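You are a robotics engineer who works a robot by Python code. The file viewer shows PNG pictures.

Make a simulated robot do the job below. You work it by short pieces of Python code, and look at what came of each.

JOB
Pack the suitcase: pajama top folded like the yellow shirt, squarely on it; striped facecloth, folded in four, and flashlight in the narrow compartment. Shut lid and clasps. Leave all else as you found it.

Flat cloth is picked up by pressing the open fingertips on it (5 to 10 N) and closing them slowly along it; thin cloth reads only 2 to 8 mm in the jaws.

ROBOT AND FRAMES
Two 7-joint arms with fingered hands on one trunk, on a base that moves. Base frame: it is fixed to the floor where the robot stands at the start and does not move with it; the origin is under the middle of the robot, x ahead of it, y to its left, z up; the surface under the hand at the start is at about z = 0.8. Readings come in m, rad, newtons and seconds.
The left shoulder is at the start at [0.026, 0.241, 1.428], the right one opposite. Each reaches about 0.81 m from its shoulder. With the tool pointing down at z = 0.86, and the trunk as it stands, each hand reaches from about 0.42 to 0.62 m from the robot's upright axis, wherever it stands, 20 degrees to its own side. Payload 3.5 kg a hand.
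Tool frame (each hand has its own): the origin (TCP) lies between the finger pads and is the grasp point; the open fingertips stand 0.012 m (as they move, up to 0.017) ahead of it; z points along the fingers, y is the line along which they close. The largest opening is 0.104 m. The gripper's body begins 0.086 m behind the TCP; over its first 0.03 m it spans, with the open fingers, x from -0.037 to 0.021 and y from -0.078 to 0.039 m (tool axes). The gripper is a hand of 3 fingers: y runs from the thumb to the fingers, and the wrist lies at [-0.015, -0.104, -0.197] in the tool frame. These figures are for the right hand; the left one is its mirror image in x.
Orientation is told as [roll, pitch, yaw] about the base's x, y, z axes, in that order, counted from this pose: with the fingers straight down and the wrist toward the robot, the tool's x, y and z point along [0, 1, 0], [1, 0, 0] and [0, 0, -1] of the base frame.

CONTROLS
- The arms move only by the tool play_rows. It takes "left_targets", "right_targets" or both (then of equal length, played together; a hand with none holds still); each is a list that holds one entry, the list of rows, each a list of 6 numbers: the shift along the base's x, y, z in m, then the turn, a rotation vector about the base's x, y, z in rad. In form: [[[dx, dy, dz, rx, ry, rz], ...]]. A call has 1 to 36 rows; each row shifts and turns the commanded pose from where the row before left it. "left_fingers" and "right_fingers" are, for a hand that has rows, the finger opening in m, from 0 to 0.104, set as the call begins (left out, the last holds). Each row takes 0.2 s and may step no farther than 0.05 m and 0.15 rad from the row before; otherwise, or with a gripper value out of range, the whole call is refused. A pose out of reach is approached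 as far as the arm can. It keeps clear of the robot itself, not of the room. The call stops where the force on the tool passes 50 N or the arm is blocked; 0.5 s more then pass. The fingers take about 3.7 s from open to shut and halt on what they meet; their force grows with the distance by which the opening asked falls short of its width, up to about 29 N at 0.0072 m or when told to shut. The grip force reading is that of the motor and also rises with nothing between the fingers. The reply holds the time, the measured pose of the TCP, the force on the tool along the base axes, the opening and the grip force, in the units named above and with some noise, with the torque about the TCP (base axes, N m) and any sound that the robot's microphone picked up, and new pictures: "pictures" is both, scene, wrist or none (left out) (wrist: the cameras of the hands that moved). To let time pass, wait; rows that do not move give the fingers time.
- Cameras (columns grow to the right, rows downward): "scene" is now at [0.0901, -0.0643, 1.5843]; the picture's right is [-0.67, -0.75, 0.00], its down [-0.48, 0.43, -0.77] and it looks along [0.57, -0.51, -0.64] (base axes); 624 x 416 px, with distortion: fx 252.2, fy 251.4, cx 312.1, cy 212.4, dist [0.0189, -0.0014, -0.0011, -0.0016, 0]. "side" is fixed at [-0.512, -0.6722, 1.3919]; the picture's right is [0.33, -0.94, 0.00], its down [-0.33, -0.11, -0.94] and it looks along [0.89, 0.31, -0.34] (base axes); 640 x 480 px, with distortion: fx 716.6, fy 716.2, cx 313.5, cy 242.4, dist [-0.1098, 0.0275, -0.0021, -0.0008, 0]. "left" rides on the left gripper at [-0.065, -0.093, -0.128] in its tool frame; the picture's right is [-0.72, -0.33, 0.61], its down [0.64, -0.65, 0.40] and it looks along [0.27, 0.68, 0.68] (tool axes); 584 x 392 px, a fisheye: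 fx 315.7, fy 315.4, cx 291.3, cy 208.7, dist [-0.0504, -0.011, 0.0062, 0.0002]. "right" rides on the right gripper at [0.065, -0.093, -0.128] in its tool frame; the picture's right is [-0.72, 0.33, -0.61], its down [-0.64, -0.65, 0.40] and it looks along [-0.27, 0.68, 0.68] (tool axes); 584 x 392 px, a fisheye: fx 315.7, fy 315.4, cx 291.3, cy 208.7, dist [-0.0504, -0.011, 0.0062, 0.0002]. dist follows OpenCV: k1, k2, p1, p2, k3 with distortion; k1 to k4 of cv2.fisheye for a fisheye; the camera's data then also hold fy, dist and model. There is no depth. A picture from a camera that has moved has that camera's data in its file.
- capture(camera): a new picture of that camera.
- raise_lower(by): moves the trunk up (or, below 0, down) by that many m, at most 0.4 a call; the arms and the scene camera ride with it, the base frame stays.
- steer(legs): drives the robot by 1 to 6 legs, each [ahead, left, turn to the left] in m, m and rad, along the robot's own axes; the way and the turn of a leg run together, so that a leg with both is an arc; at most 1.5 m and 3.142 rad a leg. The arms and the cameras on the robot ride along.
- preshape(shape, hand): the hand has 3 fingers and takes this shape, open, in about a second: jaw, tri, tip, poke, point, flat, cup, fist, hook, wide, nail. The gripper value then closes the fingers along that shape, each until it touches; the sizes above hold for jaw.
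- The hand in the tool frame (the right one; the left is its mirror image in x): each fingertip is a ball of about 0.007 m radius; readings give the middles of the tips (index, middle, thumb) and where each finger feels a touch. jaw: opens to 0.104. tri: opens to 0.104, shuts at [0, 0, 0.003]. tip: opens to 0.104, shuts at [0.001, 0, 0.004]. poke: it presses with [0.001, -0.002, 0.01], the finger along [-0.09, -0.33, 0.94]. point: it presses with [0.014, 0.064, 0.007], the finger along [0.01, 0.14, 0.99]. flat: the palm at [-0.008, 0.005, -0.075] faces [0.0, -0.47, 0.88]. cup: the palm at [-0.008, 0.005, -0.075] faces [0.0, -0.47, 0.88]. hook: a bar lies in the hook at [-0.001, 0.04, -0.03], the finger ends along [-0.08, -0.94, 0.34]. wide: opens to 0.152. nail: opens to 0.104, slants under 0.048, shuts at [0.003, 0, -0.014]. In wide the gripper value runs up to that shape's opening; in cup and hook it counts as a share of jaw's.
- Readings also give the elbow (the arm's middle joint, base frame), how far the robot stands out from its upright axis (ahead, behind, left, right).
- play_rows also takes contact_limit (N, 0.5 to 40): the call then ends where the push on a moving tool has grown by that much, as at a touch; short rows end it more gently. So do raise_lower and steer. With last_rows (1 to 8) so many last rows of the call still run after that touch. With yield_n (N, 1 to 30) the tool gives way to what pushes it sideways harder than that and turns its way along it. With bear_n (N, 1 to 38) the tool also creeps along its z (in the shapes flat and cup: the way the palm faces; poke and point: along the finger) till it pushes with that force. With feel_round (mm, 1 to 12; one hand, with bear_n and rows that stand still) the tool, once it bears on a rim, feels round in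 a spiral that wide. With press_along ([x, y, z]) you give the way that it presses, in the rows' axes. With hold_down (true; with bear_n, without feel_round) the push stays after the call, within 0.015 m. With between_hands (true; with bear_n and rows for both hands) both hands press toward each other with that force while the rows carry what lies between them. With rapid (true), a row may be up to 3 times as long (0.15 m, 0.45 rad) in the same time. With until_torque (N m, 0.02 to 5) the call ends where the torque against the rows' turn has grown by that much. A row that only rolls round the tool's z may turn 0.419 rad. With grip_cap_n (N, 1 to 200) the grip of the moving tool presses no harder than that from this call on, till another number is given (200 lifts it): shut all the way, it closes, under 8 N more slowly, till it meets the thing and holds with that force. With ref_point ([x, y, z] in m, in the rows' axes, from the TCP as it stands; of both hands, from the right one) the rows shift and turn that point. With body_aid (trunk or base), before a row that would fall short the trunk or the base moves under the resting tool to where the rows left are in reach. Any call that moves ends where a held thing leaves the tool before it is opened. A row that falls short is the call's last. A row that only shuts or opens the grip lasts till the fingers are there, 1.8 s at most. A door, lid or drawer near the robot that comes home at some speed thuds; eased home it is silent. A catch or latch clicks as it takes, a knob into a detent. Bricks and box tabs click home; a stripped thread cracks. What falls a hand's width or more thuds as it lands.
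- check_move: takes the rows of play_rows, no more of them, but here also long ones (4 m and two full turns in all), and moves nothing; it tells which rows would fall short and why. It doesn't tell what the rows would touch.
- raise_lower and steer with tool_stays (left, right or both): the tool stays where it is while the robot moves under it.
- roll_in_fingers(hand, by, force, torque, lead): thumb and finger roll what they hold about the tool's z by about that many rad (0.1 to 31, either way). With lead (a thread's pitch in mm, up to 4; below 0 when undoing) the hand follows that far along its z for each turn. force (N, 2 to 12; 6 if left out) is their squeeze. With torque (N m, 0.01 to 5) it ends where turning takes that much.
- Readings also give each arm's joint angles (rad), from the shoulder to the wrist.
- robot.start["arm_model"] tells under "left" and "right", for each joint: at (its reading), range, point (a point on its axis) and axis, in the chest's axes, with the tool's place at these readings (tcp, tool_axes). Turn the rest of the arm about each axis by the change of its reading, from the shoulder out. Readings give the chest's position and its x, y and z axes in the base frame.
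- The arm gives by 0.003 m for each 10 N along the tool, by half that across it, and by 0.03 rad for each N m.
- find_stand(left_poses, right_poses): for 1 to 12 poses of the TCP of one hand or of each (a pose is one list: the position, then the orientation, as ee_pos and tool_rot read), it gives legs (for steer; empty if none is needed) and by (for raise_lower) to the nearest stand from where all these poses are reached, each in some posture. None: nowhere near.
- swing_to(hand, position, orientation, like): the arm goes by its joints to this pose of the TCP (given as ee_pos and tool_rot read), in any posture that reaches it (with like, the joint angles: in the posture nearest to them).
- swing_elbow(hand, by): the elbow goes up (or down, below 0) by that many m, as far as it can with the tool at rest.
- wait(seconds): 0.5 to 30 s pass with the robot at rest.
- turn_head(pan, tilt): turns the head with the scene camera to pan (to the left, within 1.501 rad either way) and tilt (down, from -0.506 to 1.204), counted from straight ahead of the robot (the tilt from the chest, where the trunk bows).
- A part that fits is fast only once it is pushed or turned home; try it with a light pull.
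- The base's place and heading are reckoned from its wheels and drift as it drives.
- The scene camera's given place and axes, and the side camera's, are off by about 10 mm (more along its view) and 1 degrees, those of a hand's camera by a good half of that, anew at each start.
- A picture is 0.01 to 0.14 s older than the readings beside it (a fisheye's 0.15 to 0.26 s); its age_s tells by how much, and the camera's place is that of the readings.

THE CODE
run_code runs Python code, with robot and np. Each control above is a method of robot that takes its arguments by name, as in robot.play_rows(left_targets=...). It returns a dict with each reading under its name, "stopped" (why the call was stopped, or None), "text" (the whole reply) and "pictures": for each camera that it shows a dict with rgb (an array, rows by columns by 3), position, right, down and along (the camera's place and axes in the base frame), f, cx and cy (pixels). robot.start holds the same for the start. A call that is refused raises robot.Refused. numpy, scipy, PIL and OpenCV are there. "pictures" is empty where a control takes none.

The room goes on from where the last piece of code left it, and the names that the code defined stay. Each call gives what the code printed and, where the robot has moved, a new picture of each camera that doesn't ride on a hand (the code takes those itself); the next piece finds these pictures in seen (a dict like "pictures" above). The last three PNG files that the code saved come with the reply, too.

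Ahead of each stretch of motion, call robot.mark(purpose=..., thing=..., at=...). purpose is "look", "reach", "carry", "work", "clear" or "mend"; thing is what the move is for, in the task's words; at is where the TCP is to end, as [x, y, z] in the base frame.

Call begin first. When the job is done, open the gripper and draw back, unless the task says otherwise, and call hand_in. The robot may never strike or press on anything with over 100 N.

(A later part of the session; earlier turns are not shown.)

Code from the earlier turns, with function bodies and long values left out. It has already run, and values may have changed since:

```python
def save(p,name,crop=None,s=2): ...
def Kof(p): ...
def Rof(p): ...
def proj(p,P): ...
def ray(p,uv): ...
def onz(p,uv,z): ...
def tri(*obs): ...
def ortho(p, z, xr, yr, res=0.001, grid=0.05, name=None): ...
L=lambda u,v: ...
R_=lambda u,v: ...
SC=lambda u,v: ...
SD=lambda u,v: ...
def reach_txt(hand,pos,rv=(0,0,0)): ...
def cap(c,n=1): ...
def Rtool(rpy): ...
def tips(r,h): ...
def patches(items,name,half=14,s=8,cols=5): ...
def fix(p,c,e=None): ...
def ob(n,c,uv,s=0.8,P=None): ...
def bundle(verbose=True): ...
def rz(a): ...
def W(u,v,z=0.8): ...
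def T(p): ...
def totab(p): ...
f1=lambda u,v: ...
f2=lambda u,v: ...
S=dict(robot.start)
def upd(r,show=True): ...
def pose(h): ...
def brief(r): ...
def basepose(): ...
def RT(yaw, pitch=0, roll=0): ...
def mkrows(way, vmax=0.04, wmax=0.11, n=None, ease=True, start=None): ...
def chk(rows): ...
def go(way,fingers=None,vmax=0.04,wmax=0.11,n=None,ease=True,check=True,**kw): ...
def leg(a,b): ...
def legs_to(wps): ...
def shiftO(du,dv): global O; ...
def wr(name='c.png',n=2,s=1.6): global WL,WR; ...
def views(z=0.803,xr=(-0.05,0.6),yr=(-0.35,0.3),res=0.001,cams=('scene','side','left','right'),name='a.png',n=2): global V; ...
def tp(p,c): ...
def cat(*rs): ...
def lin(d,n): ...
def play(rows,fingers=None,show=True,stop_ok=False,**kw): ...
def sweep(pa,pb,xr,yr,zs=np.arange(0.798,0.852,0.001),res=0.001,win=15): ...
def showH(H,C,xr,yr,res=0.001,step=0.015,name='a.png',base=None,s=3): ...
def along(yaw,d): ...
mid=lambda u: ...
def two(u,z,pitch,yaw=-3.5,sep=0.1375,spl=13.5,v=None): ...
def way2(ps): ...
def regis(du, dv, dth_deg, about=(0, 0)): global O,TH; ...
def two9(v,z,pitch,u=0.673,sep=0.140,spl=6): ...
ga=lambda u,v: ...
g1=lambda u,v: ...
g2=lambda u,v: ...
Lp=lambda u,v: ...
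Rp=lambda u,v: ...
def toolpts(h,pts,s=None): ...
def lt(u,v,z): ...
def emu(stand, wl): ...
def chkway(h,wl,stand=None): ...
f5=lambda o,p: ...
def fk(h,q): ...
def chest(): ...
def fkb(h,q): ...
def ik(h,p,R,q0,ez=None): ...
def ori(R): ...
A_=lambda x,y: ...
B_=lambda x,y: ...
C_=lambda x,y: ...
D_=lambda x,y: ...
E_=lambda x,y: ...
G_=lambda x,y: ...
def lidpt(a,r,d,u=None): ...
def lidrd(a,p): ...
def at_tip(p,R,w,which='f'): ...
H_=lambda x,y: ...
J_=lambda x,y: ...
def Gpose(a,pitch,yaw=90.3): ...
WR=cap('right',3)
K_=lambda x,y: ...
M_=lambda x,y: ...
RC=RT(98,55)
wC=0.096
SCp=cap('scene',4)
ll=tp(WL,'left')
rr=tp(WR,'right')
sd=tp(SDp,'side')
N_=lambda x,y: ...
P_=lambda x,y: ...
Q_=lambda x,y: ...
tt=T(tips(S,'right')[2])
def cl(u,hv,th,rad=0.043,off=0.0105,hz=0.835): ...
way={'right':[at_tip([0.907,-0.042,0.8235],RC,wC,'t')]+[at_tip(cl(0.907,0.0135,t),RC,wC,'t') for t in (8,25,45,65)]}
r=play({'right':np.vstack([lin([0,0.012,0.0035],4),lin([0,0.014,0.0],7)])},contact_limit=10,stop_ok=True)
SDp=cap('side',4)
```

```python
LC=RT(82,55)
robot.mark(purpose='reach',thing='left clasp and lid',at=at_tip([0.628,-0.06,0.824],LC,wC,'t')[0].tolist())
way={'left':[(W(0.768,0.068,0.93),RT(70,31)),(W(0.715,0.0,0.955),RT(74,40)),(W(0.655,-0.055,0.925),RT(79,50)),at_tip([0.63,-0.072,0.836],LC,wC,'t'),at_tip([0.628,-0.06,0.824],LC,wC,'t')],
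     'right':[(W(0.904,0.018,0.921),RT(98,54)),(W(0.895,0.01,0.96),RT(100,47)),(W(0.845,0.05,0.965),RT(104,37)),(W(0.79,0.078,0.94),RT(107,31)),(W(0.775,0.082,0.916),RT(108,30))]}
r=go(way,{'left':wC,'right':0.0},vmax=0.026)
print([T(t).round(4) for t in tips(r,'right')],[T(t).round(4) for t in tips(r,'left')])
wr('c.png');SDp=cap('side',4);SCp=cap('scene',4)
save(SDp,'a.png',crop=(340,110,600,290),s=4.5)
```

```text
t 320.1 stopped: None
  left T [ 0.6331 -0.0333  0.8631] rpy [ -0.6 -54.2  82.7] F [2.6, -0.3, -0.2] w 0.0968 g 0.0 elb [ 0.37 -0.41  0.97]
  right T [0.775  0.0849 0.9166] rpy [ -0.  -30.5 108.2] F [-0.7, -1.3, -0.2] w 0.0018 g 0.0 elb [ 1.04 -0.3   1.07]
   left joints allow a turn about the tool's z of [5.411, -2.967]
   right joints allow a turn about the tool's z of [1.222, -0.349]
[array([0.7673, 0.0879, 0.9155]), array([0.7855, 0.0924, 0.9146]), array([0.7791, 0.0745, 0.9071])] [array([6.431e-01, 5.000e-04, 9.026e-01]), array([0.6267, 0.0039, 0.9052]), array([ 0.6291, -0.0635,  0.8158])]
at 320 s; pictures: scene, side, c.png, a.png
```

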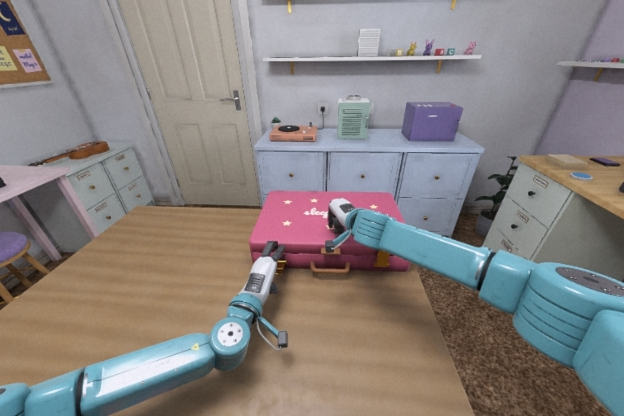

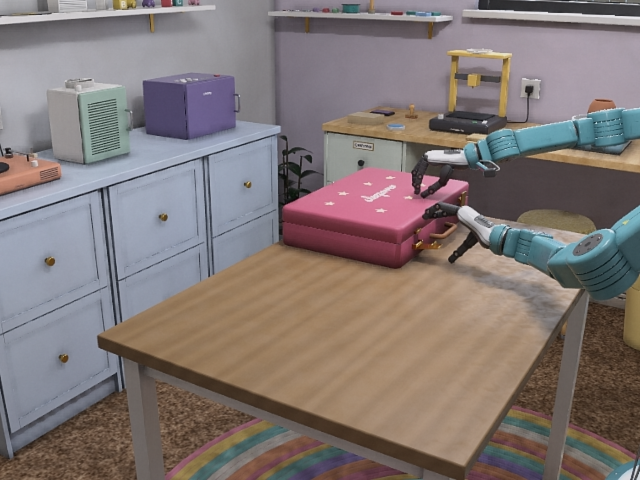

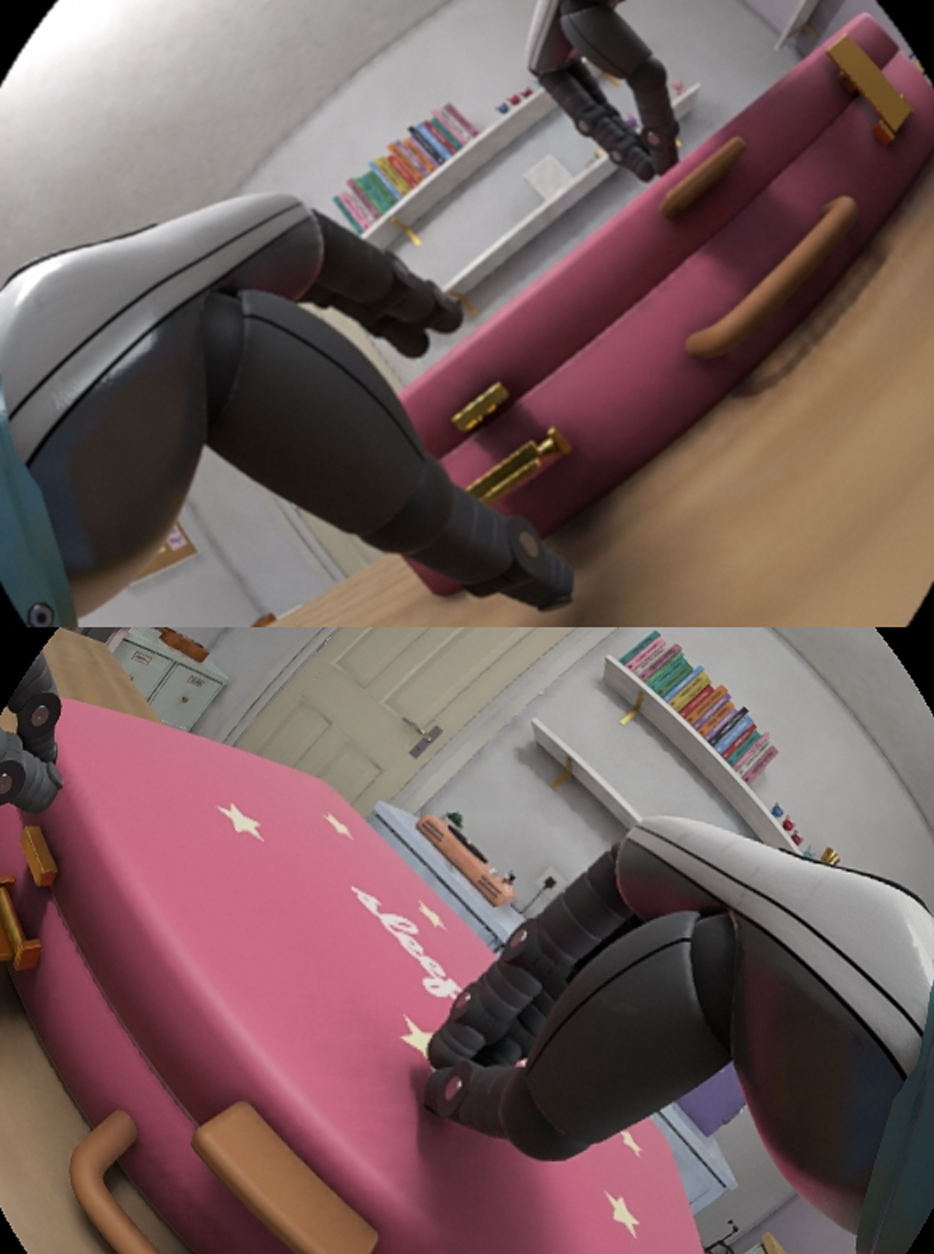

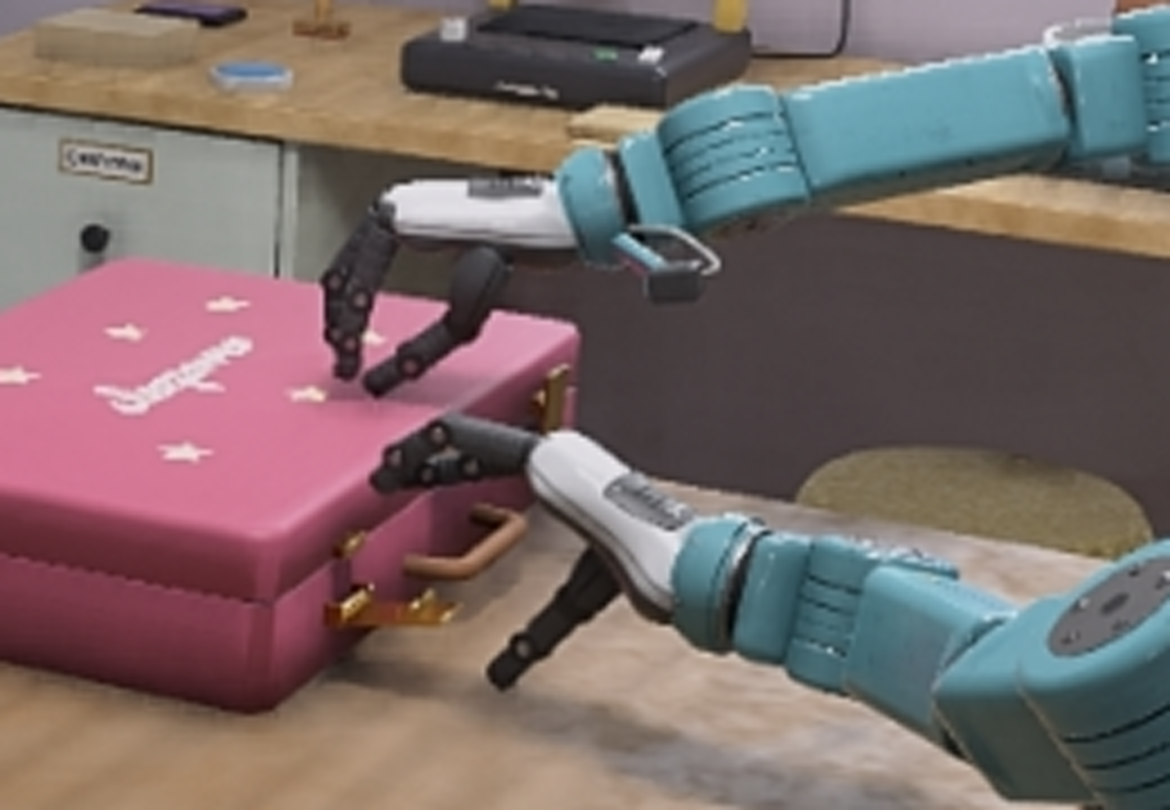

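```python
ll=tp(WL,'left'); rr=tp(WR,'right')
st_,e=tri((ll,N_(480,407)),(rr,P_(37,857))); ear,e2=tri((ll,N_(558,440)),(rr,P_(26,955))); print(st_,e,ear,e2)
robot.mark(purpose='work',thing='lid (hold it down)',at=W(0.775,0.085,0.905).tolist())
r=play({'right':lin([0,0,-0.005],2)})
r=play({'right':np.zeros((6,6))},bear_n=12,hold_down=True,press_along=[0,0,-1])
uL=float(np.clip(st_[0],0.624,0.634)); hv=float(np.clip(ear[1]+0.003,0.010,0.017)); print(uL,hv)
robot.mark(purpose='work',thing='left clasp',at=at_tip(cl(uL,hv,90),LC,wC,'t')[0].tolist())
way={'left':[at_tip([uL,-0.042,0.8235],LC,wC,'t')]+[at_tip(cl(uL,hv,t),LC,wC,'t') for t in (8,25,45,65)]}
r=go(way,vmax=0.011)
print(r.get('left_touch'),T(tips(r,'left')[2]),r['left_fingertips'])
wr('c.png');SDp=cap('side',4)
save(SDp,'a.png',crop=(380,170,520,280),s=8)
```

```text
[0.6283 0.0229 0.8674] [0.0003 0.0003] [0.646  0.0212 0.8356] [0.0009 0.0009]
t 321.6 stopped: None
  left T [ 0.6331 -0.0334  0.8629] rpy [ -0.6 -54.2  82.7] F [2.5, -0.1, -0.1] w 0.0968 g 0.1 elb [ 0.37 -0.41  0.97]
  right T [0.7747 0.0837 0.9131] rpy [ -0.  -30.5 108.2] F [-0.6, -1.6, -0.5] w 0.0 g 3.4 elb [ 1.03 -0.3   1.07]
   right joints allow a turn about the tool's z of [1.222, -0.349]
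t 323.4 stopped: None
  left T [ 0.6333 -0.0345  0.8635] rpy [ -0.6 -54.3  82.5] F [2.2, -0.3, -0.2] w 0.0968 g 0.1 elb [ 0.37 -0.41  0.97]
  right T [0.7752 0.0834 0.9067] rpy [ -0.3 -31.2 108.2] F [0.4, -3.4, 12.8] w 0.0 g 2.6 elb [ 1.03 -0.3   1.06]
   left_mean force [2.4, -0.02, -0.17]
   right_mean force [-0.29, -2.31, 8.01]
   right_still pressing with 12
   right_touch [None, [-0.0101, 0.0017, 0.0085], None]
   right joints allow a turn about the tool's z of [1.222, -0.349]
0.6283 0.017
t 326.8 stopped: None
  left T [0.6318 0.0209 0.9154] rpy [ -0.3 -55.3  82.4] F [2.2, -1.2, -0.2] w 0.0902 g 0.0 elb [ 0.39 -0.38  0.99]
  right T [0.7748 0.0829 0.9071] rpy [  0.  -31.1 108.3] F [0.5, -5.0, 12.7] w 0.0 g 4.9 elb [ 1.03 -0.3   1.06]
   left_touch [None, None, [-0.0005, -0.0468, 0.0059]]
   right_still pressing with 12
   left joints allow a turn about the tool's z of [5.585, -2.967]
[None, None, [-0.0005, -0.0468, 0.0059]] [ 0.62763205 -0.00777702  0.86989495] [[-0.0055, 0.0524, 0.0052], [0.0111, 0.0552, 0.0045], [0.0003, -0.0539, 0.0021]]
at 327 s; pictures: scene, side, c.png, a.png
```

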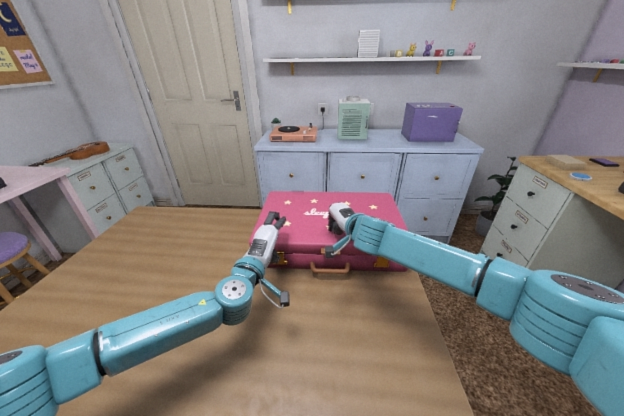

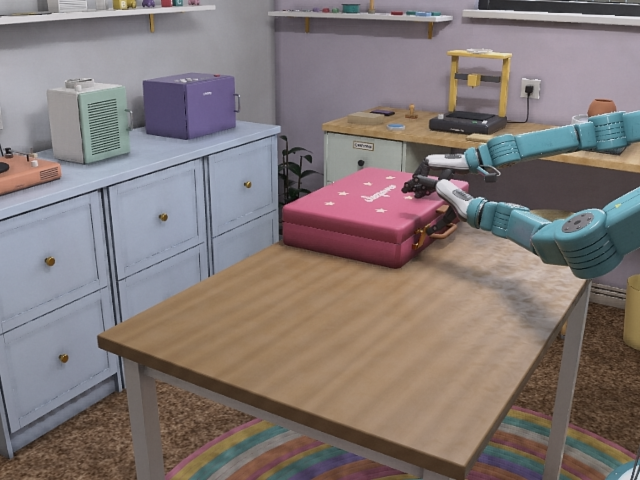

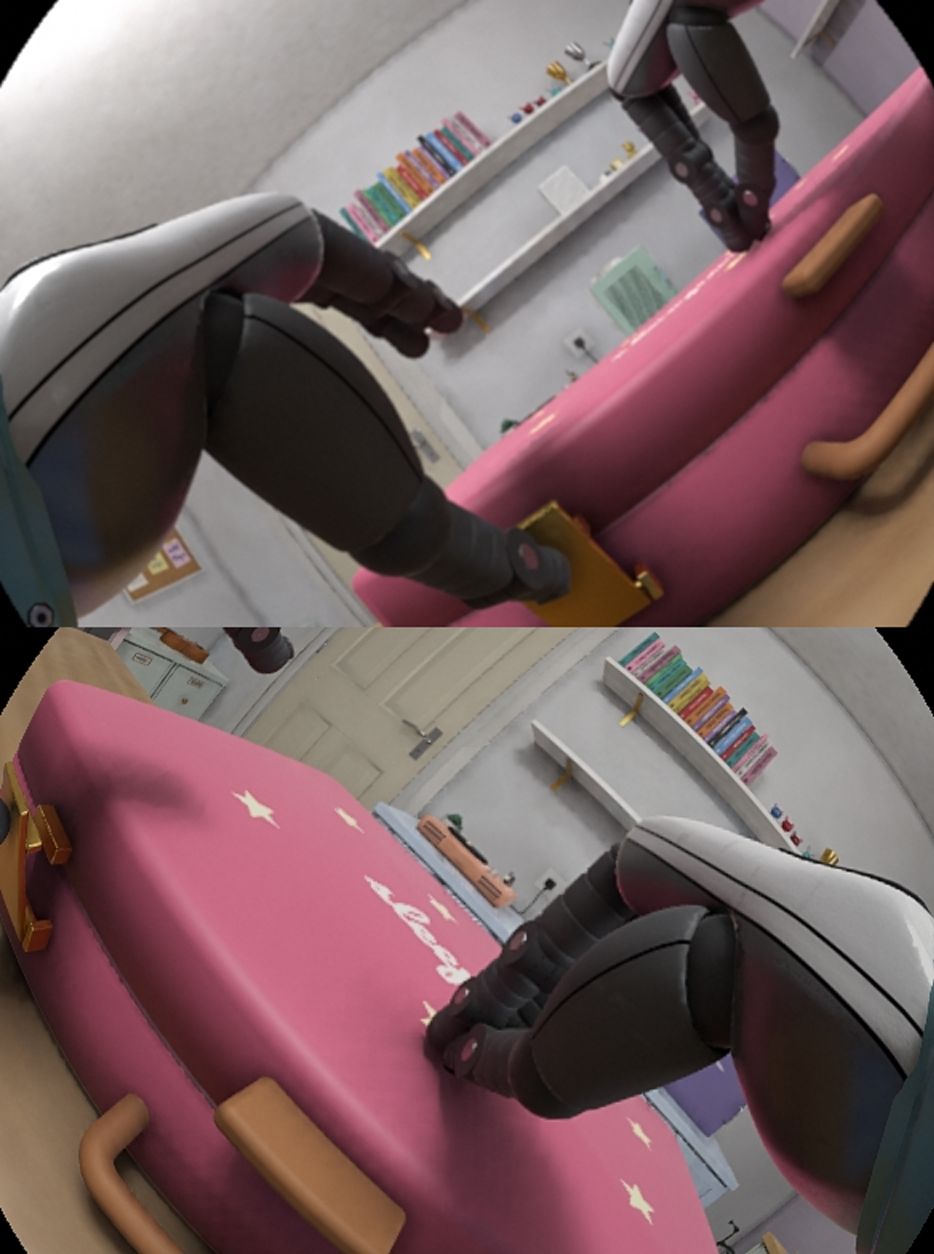

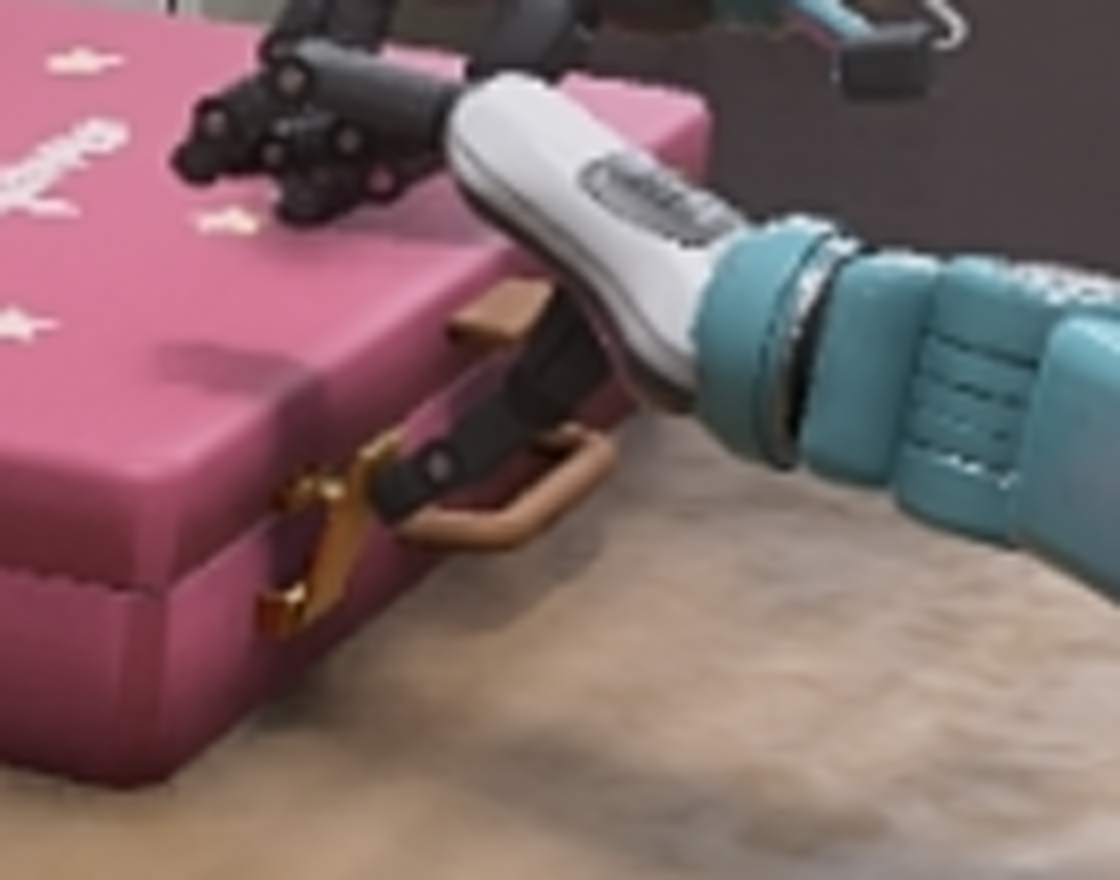

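```python
r=play({'left':np.vstack([lin([0,0.012,0.0045],4),lin([0,0.011,0.0],6)])},contact_limit=7,stop_ok=True)
print(r.get('left_touch'),T(tips(r,'left')[2]),r['left_fingertips']); print([l for l in r['text'].split('\n') if 'heard' in l])
wr('c.png');SDp=cap('side',4)
save(SDp,'a.png',crop=(380,170,520,280),s=8)
```

```text
t 329.8 stopped: None
  left T [0.6321 0.041  0.9199] rpy [ -0.6 -54.7  82.5] F [0.7, -6.7, 1.5] w 0.0998 g 0.0 elb [ 0.4  -0.38  1.  ]
  right T [0.7747 0.0831 0.9071] rpy [-1.000e-01 -3.120e+01  1.083e+02] F [0.1, -0.9, 10.7] w 0.0 g 4.7 elb [ 1.03 -0.3   1.06]
   left_touch [None, None, [-0.0004, -0.0558, 0.0066]]
   right_still pressing with 12
   left joints allow a turn about the tool's z of [5.585, -2.967]
   heard click
[None, None, [-0.0004, -0.0558, 0.0066]] [0.62744574 0.00919098 0.87062691] [[-0.0055, 0.0524, 0.0052], [0.0111, 0.0552, 0.0045], [0.0005, -0.0588, 0.0022]]
['heard: click']
at 330 s; pictures: scene, side, c.png, a.png
```

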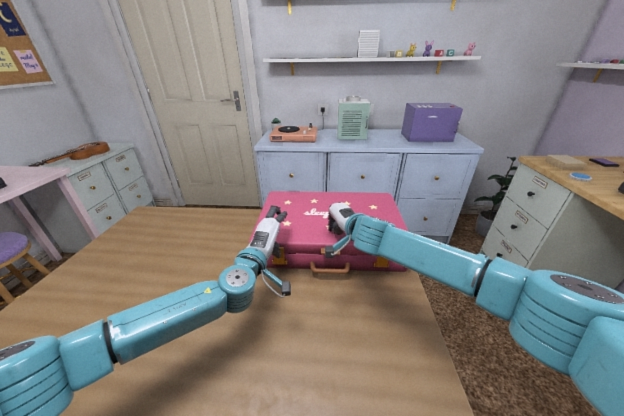

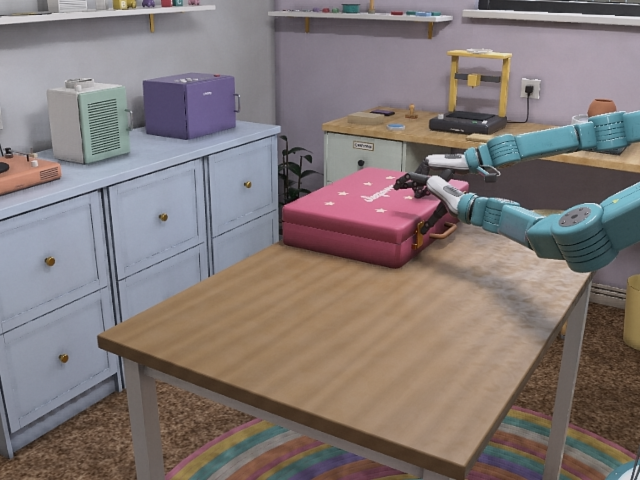

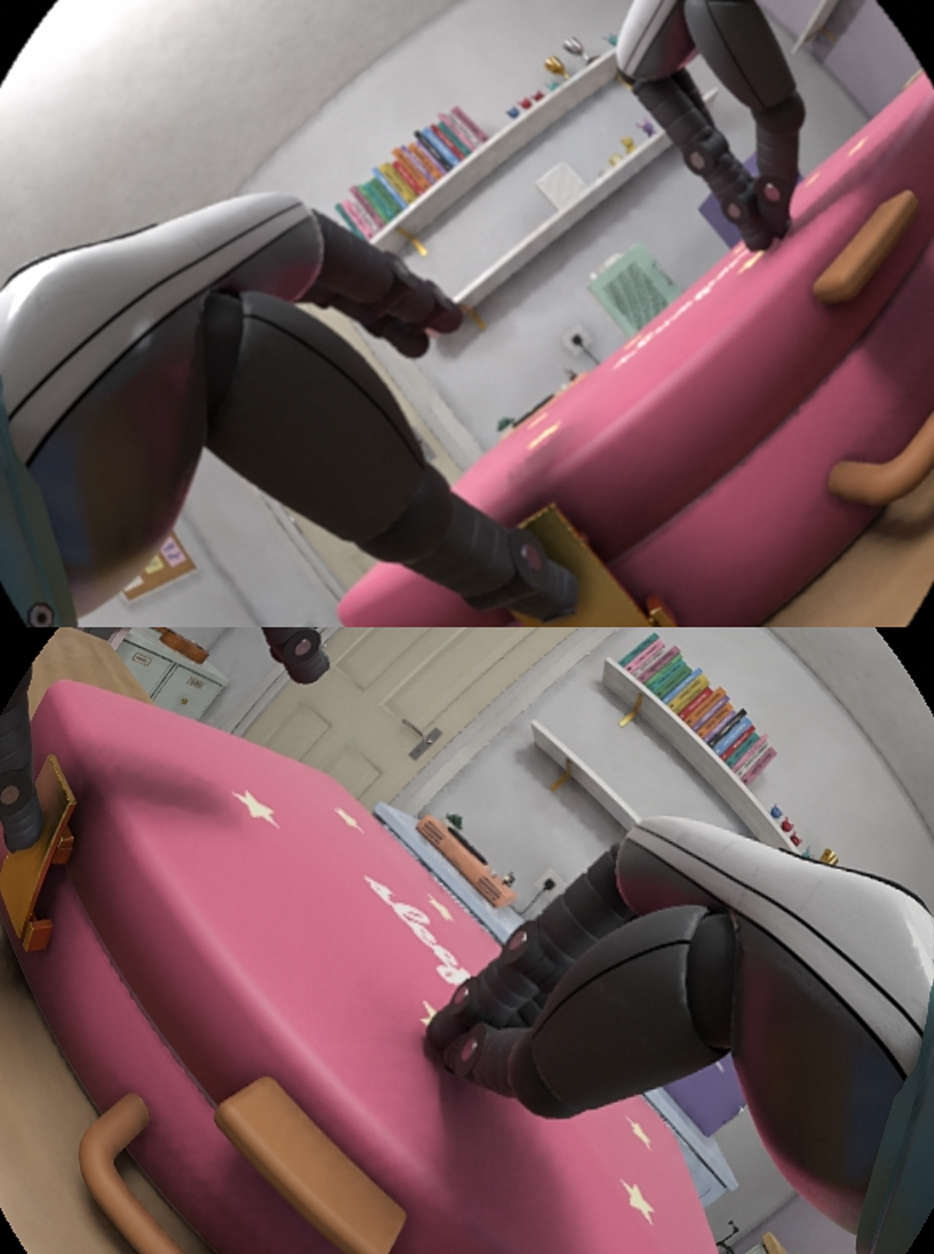

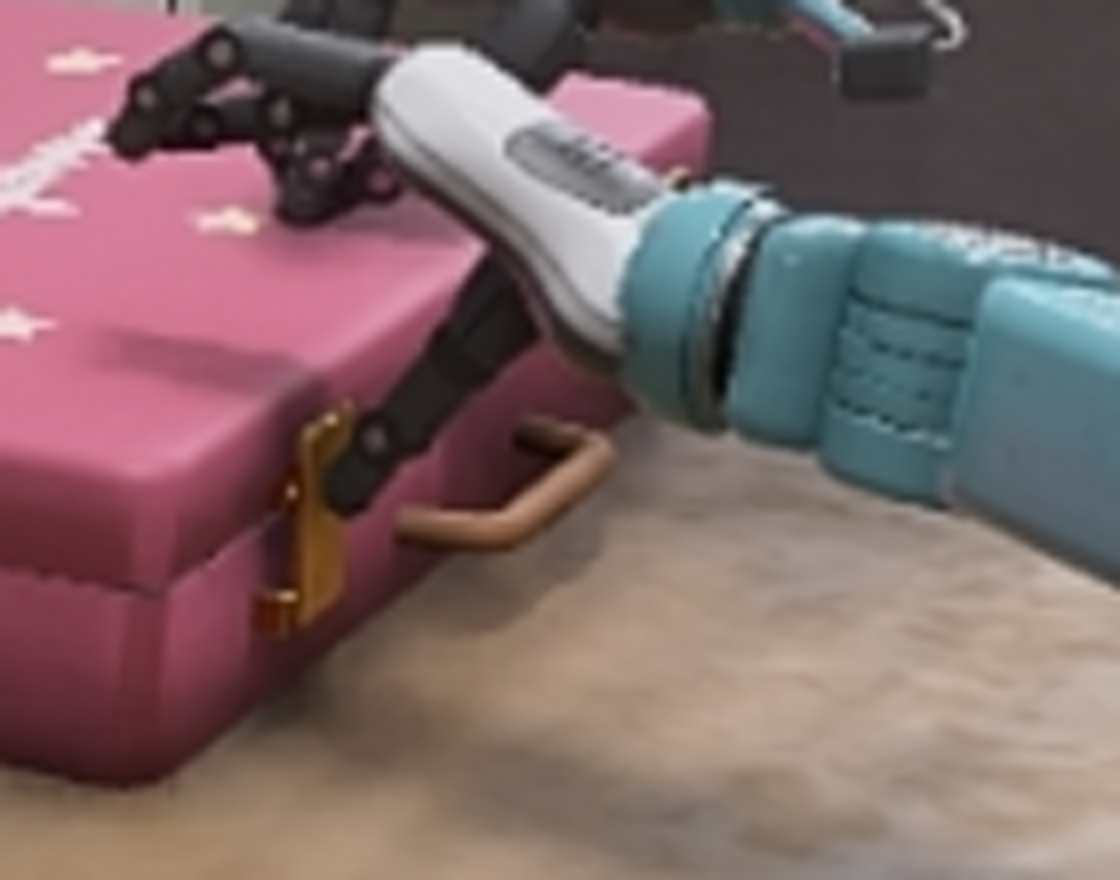

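```python
robot.mark(purpose='clear',thing='suitcase',at=W(0.9,-0.12,1.0).tolist())
way={'left':[(W(0.628,0.012,0.924),RT(82,54)),(W(0.605,-0.05,0.96),RT(82,46)),(W(0.57,-0.13,1.0),RT(82,36))],
     'right':[(W(0.778,0.078,0.945),RT(108,30)),(W(0.83,-0.005,0.99),RT(104,32)),(W(0.92,-0.13,1.005),RT(98,36))]}
r=go(way,{'left':0.09,'right':0.09},vmax=0.03)
print([l for l in r['text'].split('\n') if 'heard' in l])
r=robot.wait(seconds=1.0); upd(r)
wr('c.png');SDp=cap('side',4);SCp=cap('scene',4)
save(SDp,'a.png',crop=(270,150,500,280),s=5)
sc=tp(SCp,'scene'); ortho(sc,0.893,(0.5,1.05),(-0.05,0.4),res=0.0007,name='b.png');
```

```text
t 333.4 stopped: None
  left T [ 0.5697 -0.1273  0.999 ] rpy [  0.6 -36.3  81.6] F [2.1, 0.0, -0.5] w 0.0932 g 0.0 elb [ 0.27 -0.44  1.08]
  right T [ 0.9202 -0.1294  0.9958] rpy [  0.1 -35.3  97.8] F [-0.8, -1.4, -0.4] w 0.0941 g 0.0 elb [ 1.23 -0.41  1.09]
   left joints allow a turn about the tool's z of [1.047, -0.873]
   right joints allow a turn about the tool's z of [0.873, -1.047]
[]
t 334.4 stopped: None
  left T [ 0.5698 -0.1273  0.9989] rpy [  0.6 -36.3  81.6] F [2.0, 0.0, -0.3] w 0.0932 g 0.1 elb [ 0.27 -0.44  1.08]
  right T [ 0.9201 -0.1294  0.9957] rpy [  0.1 -35.3  97.8] F [-1.0, -1.5, -0.3] w 0.0941 g 0.0 elb [ 1.23 -0.41  1.09]
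   left_mean force [1.9, 0.03, -0.29]
   right_mean force [-0.84, -1.46, -0.39]
at 334 s; pictures: scene, side, c.png, a.png, b.png
```

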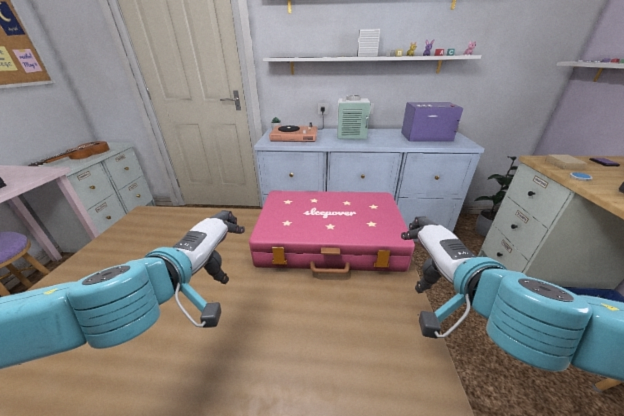

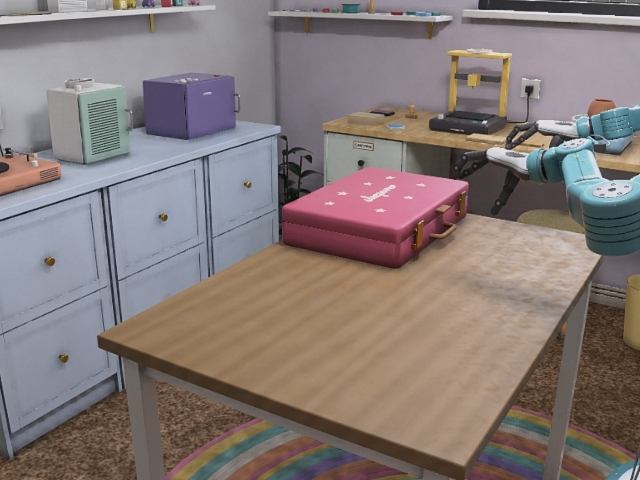

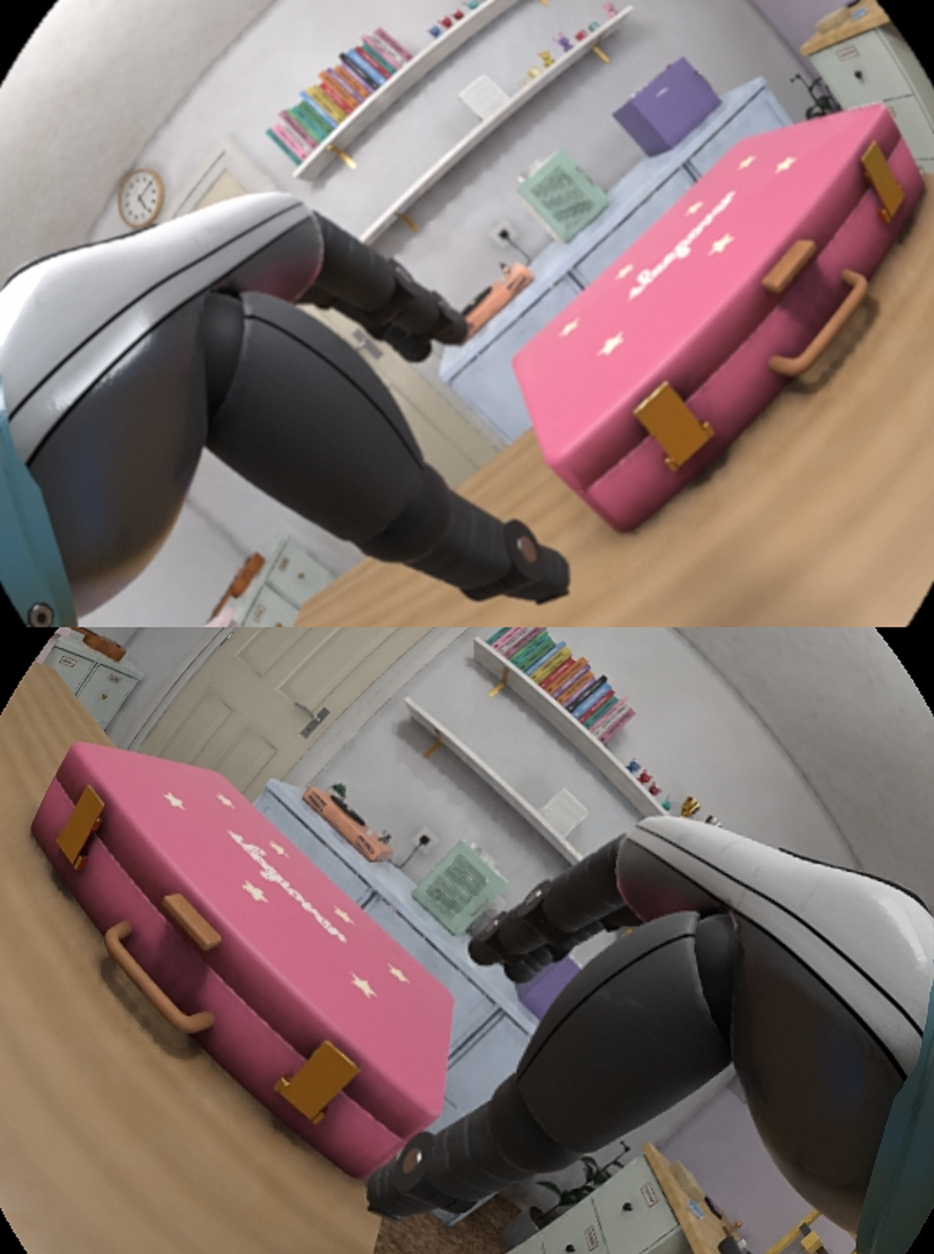

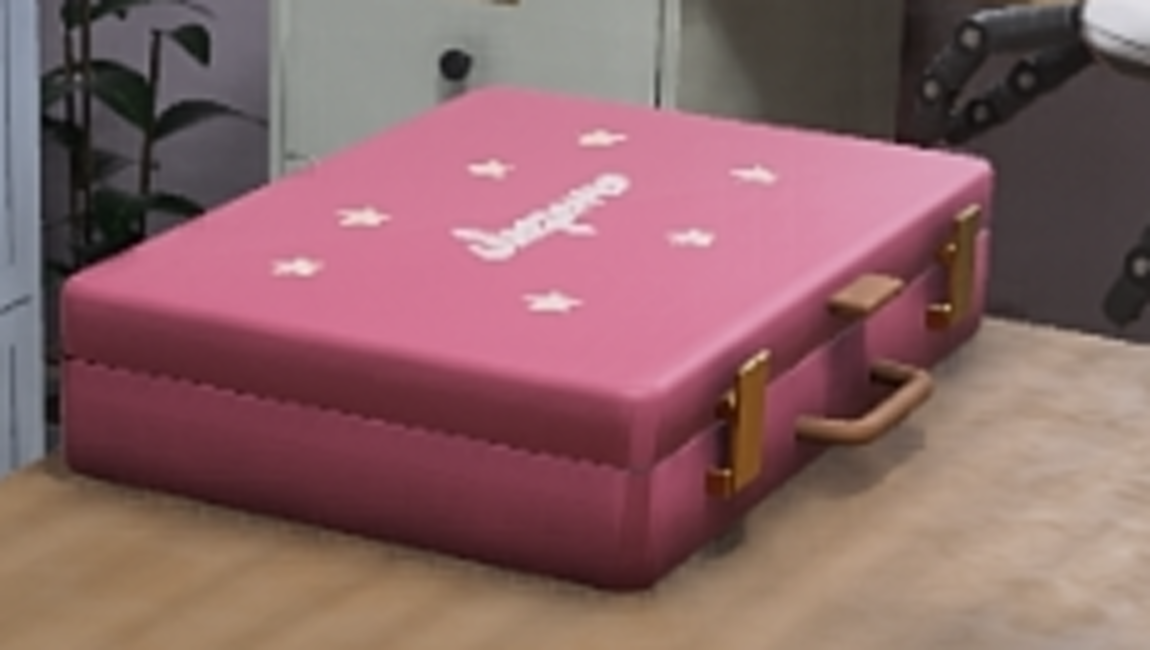

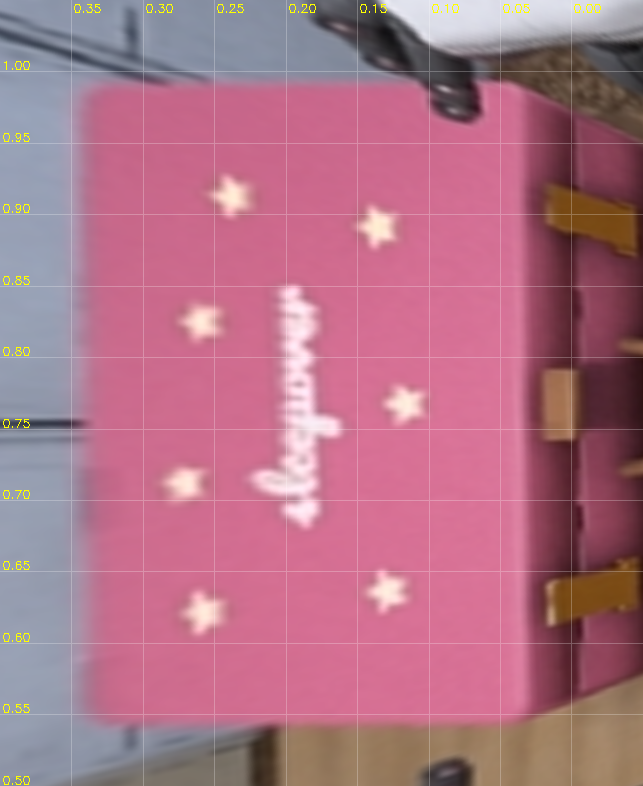

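Request:
hand_in()

```text
Handed in.
```

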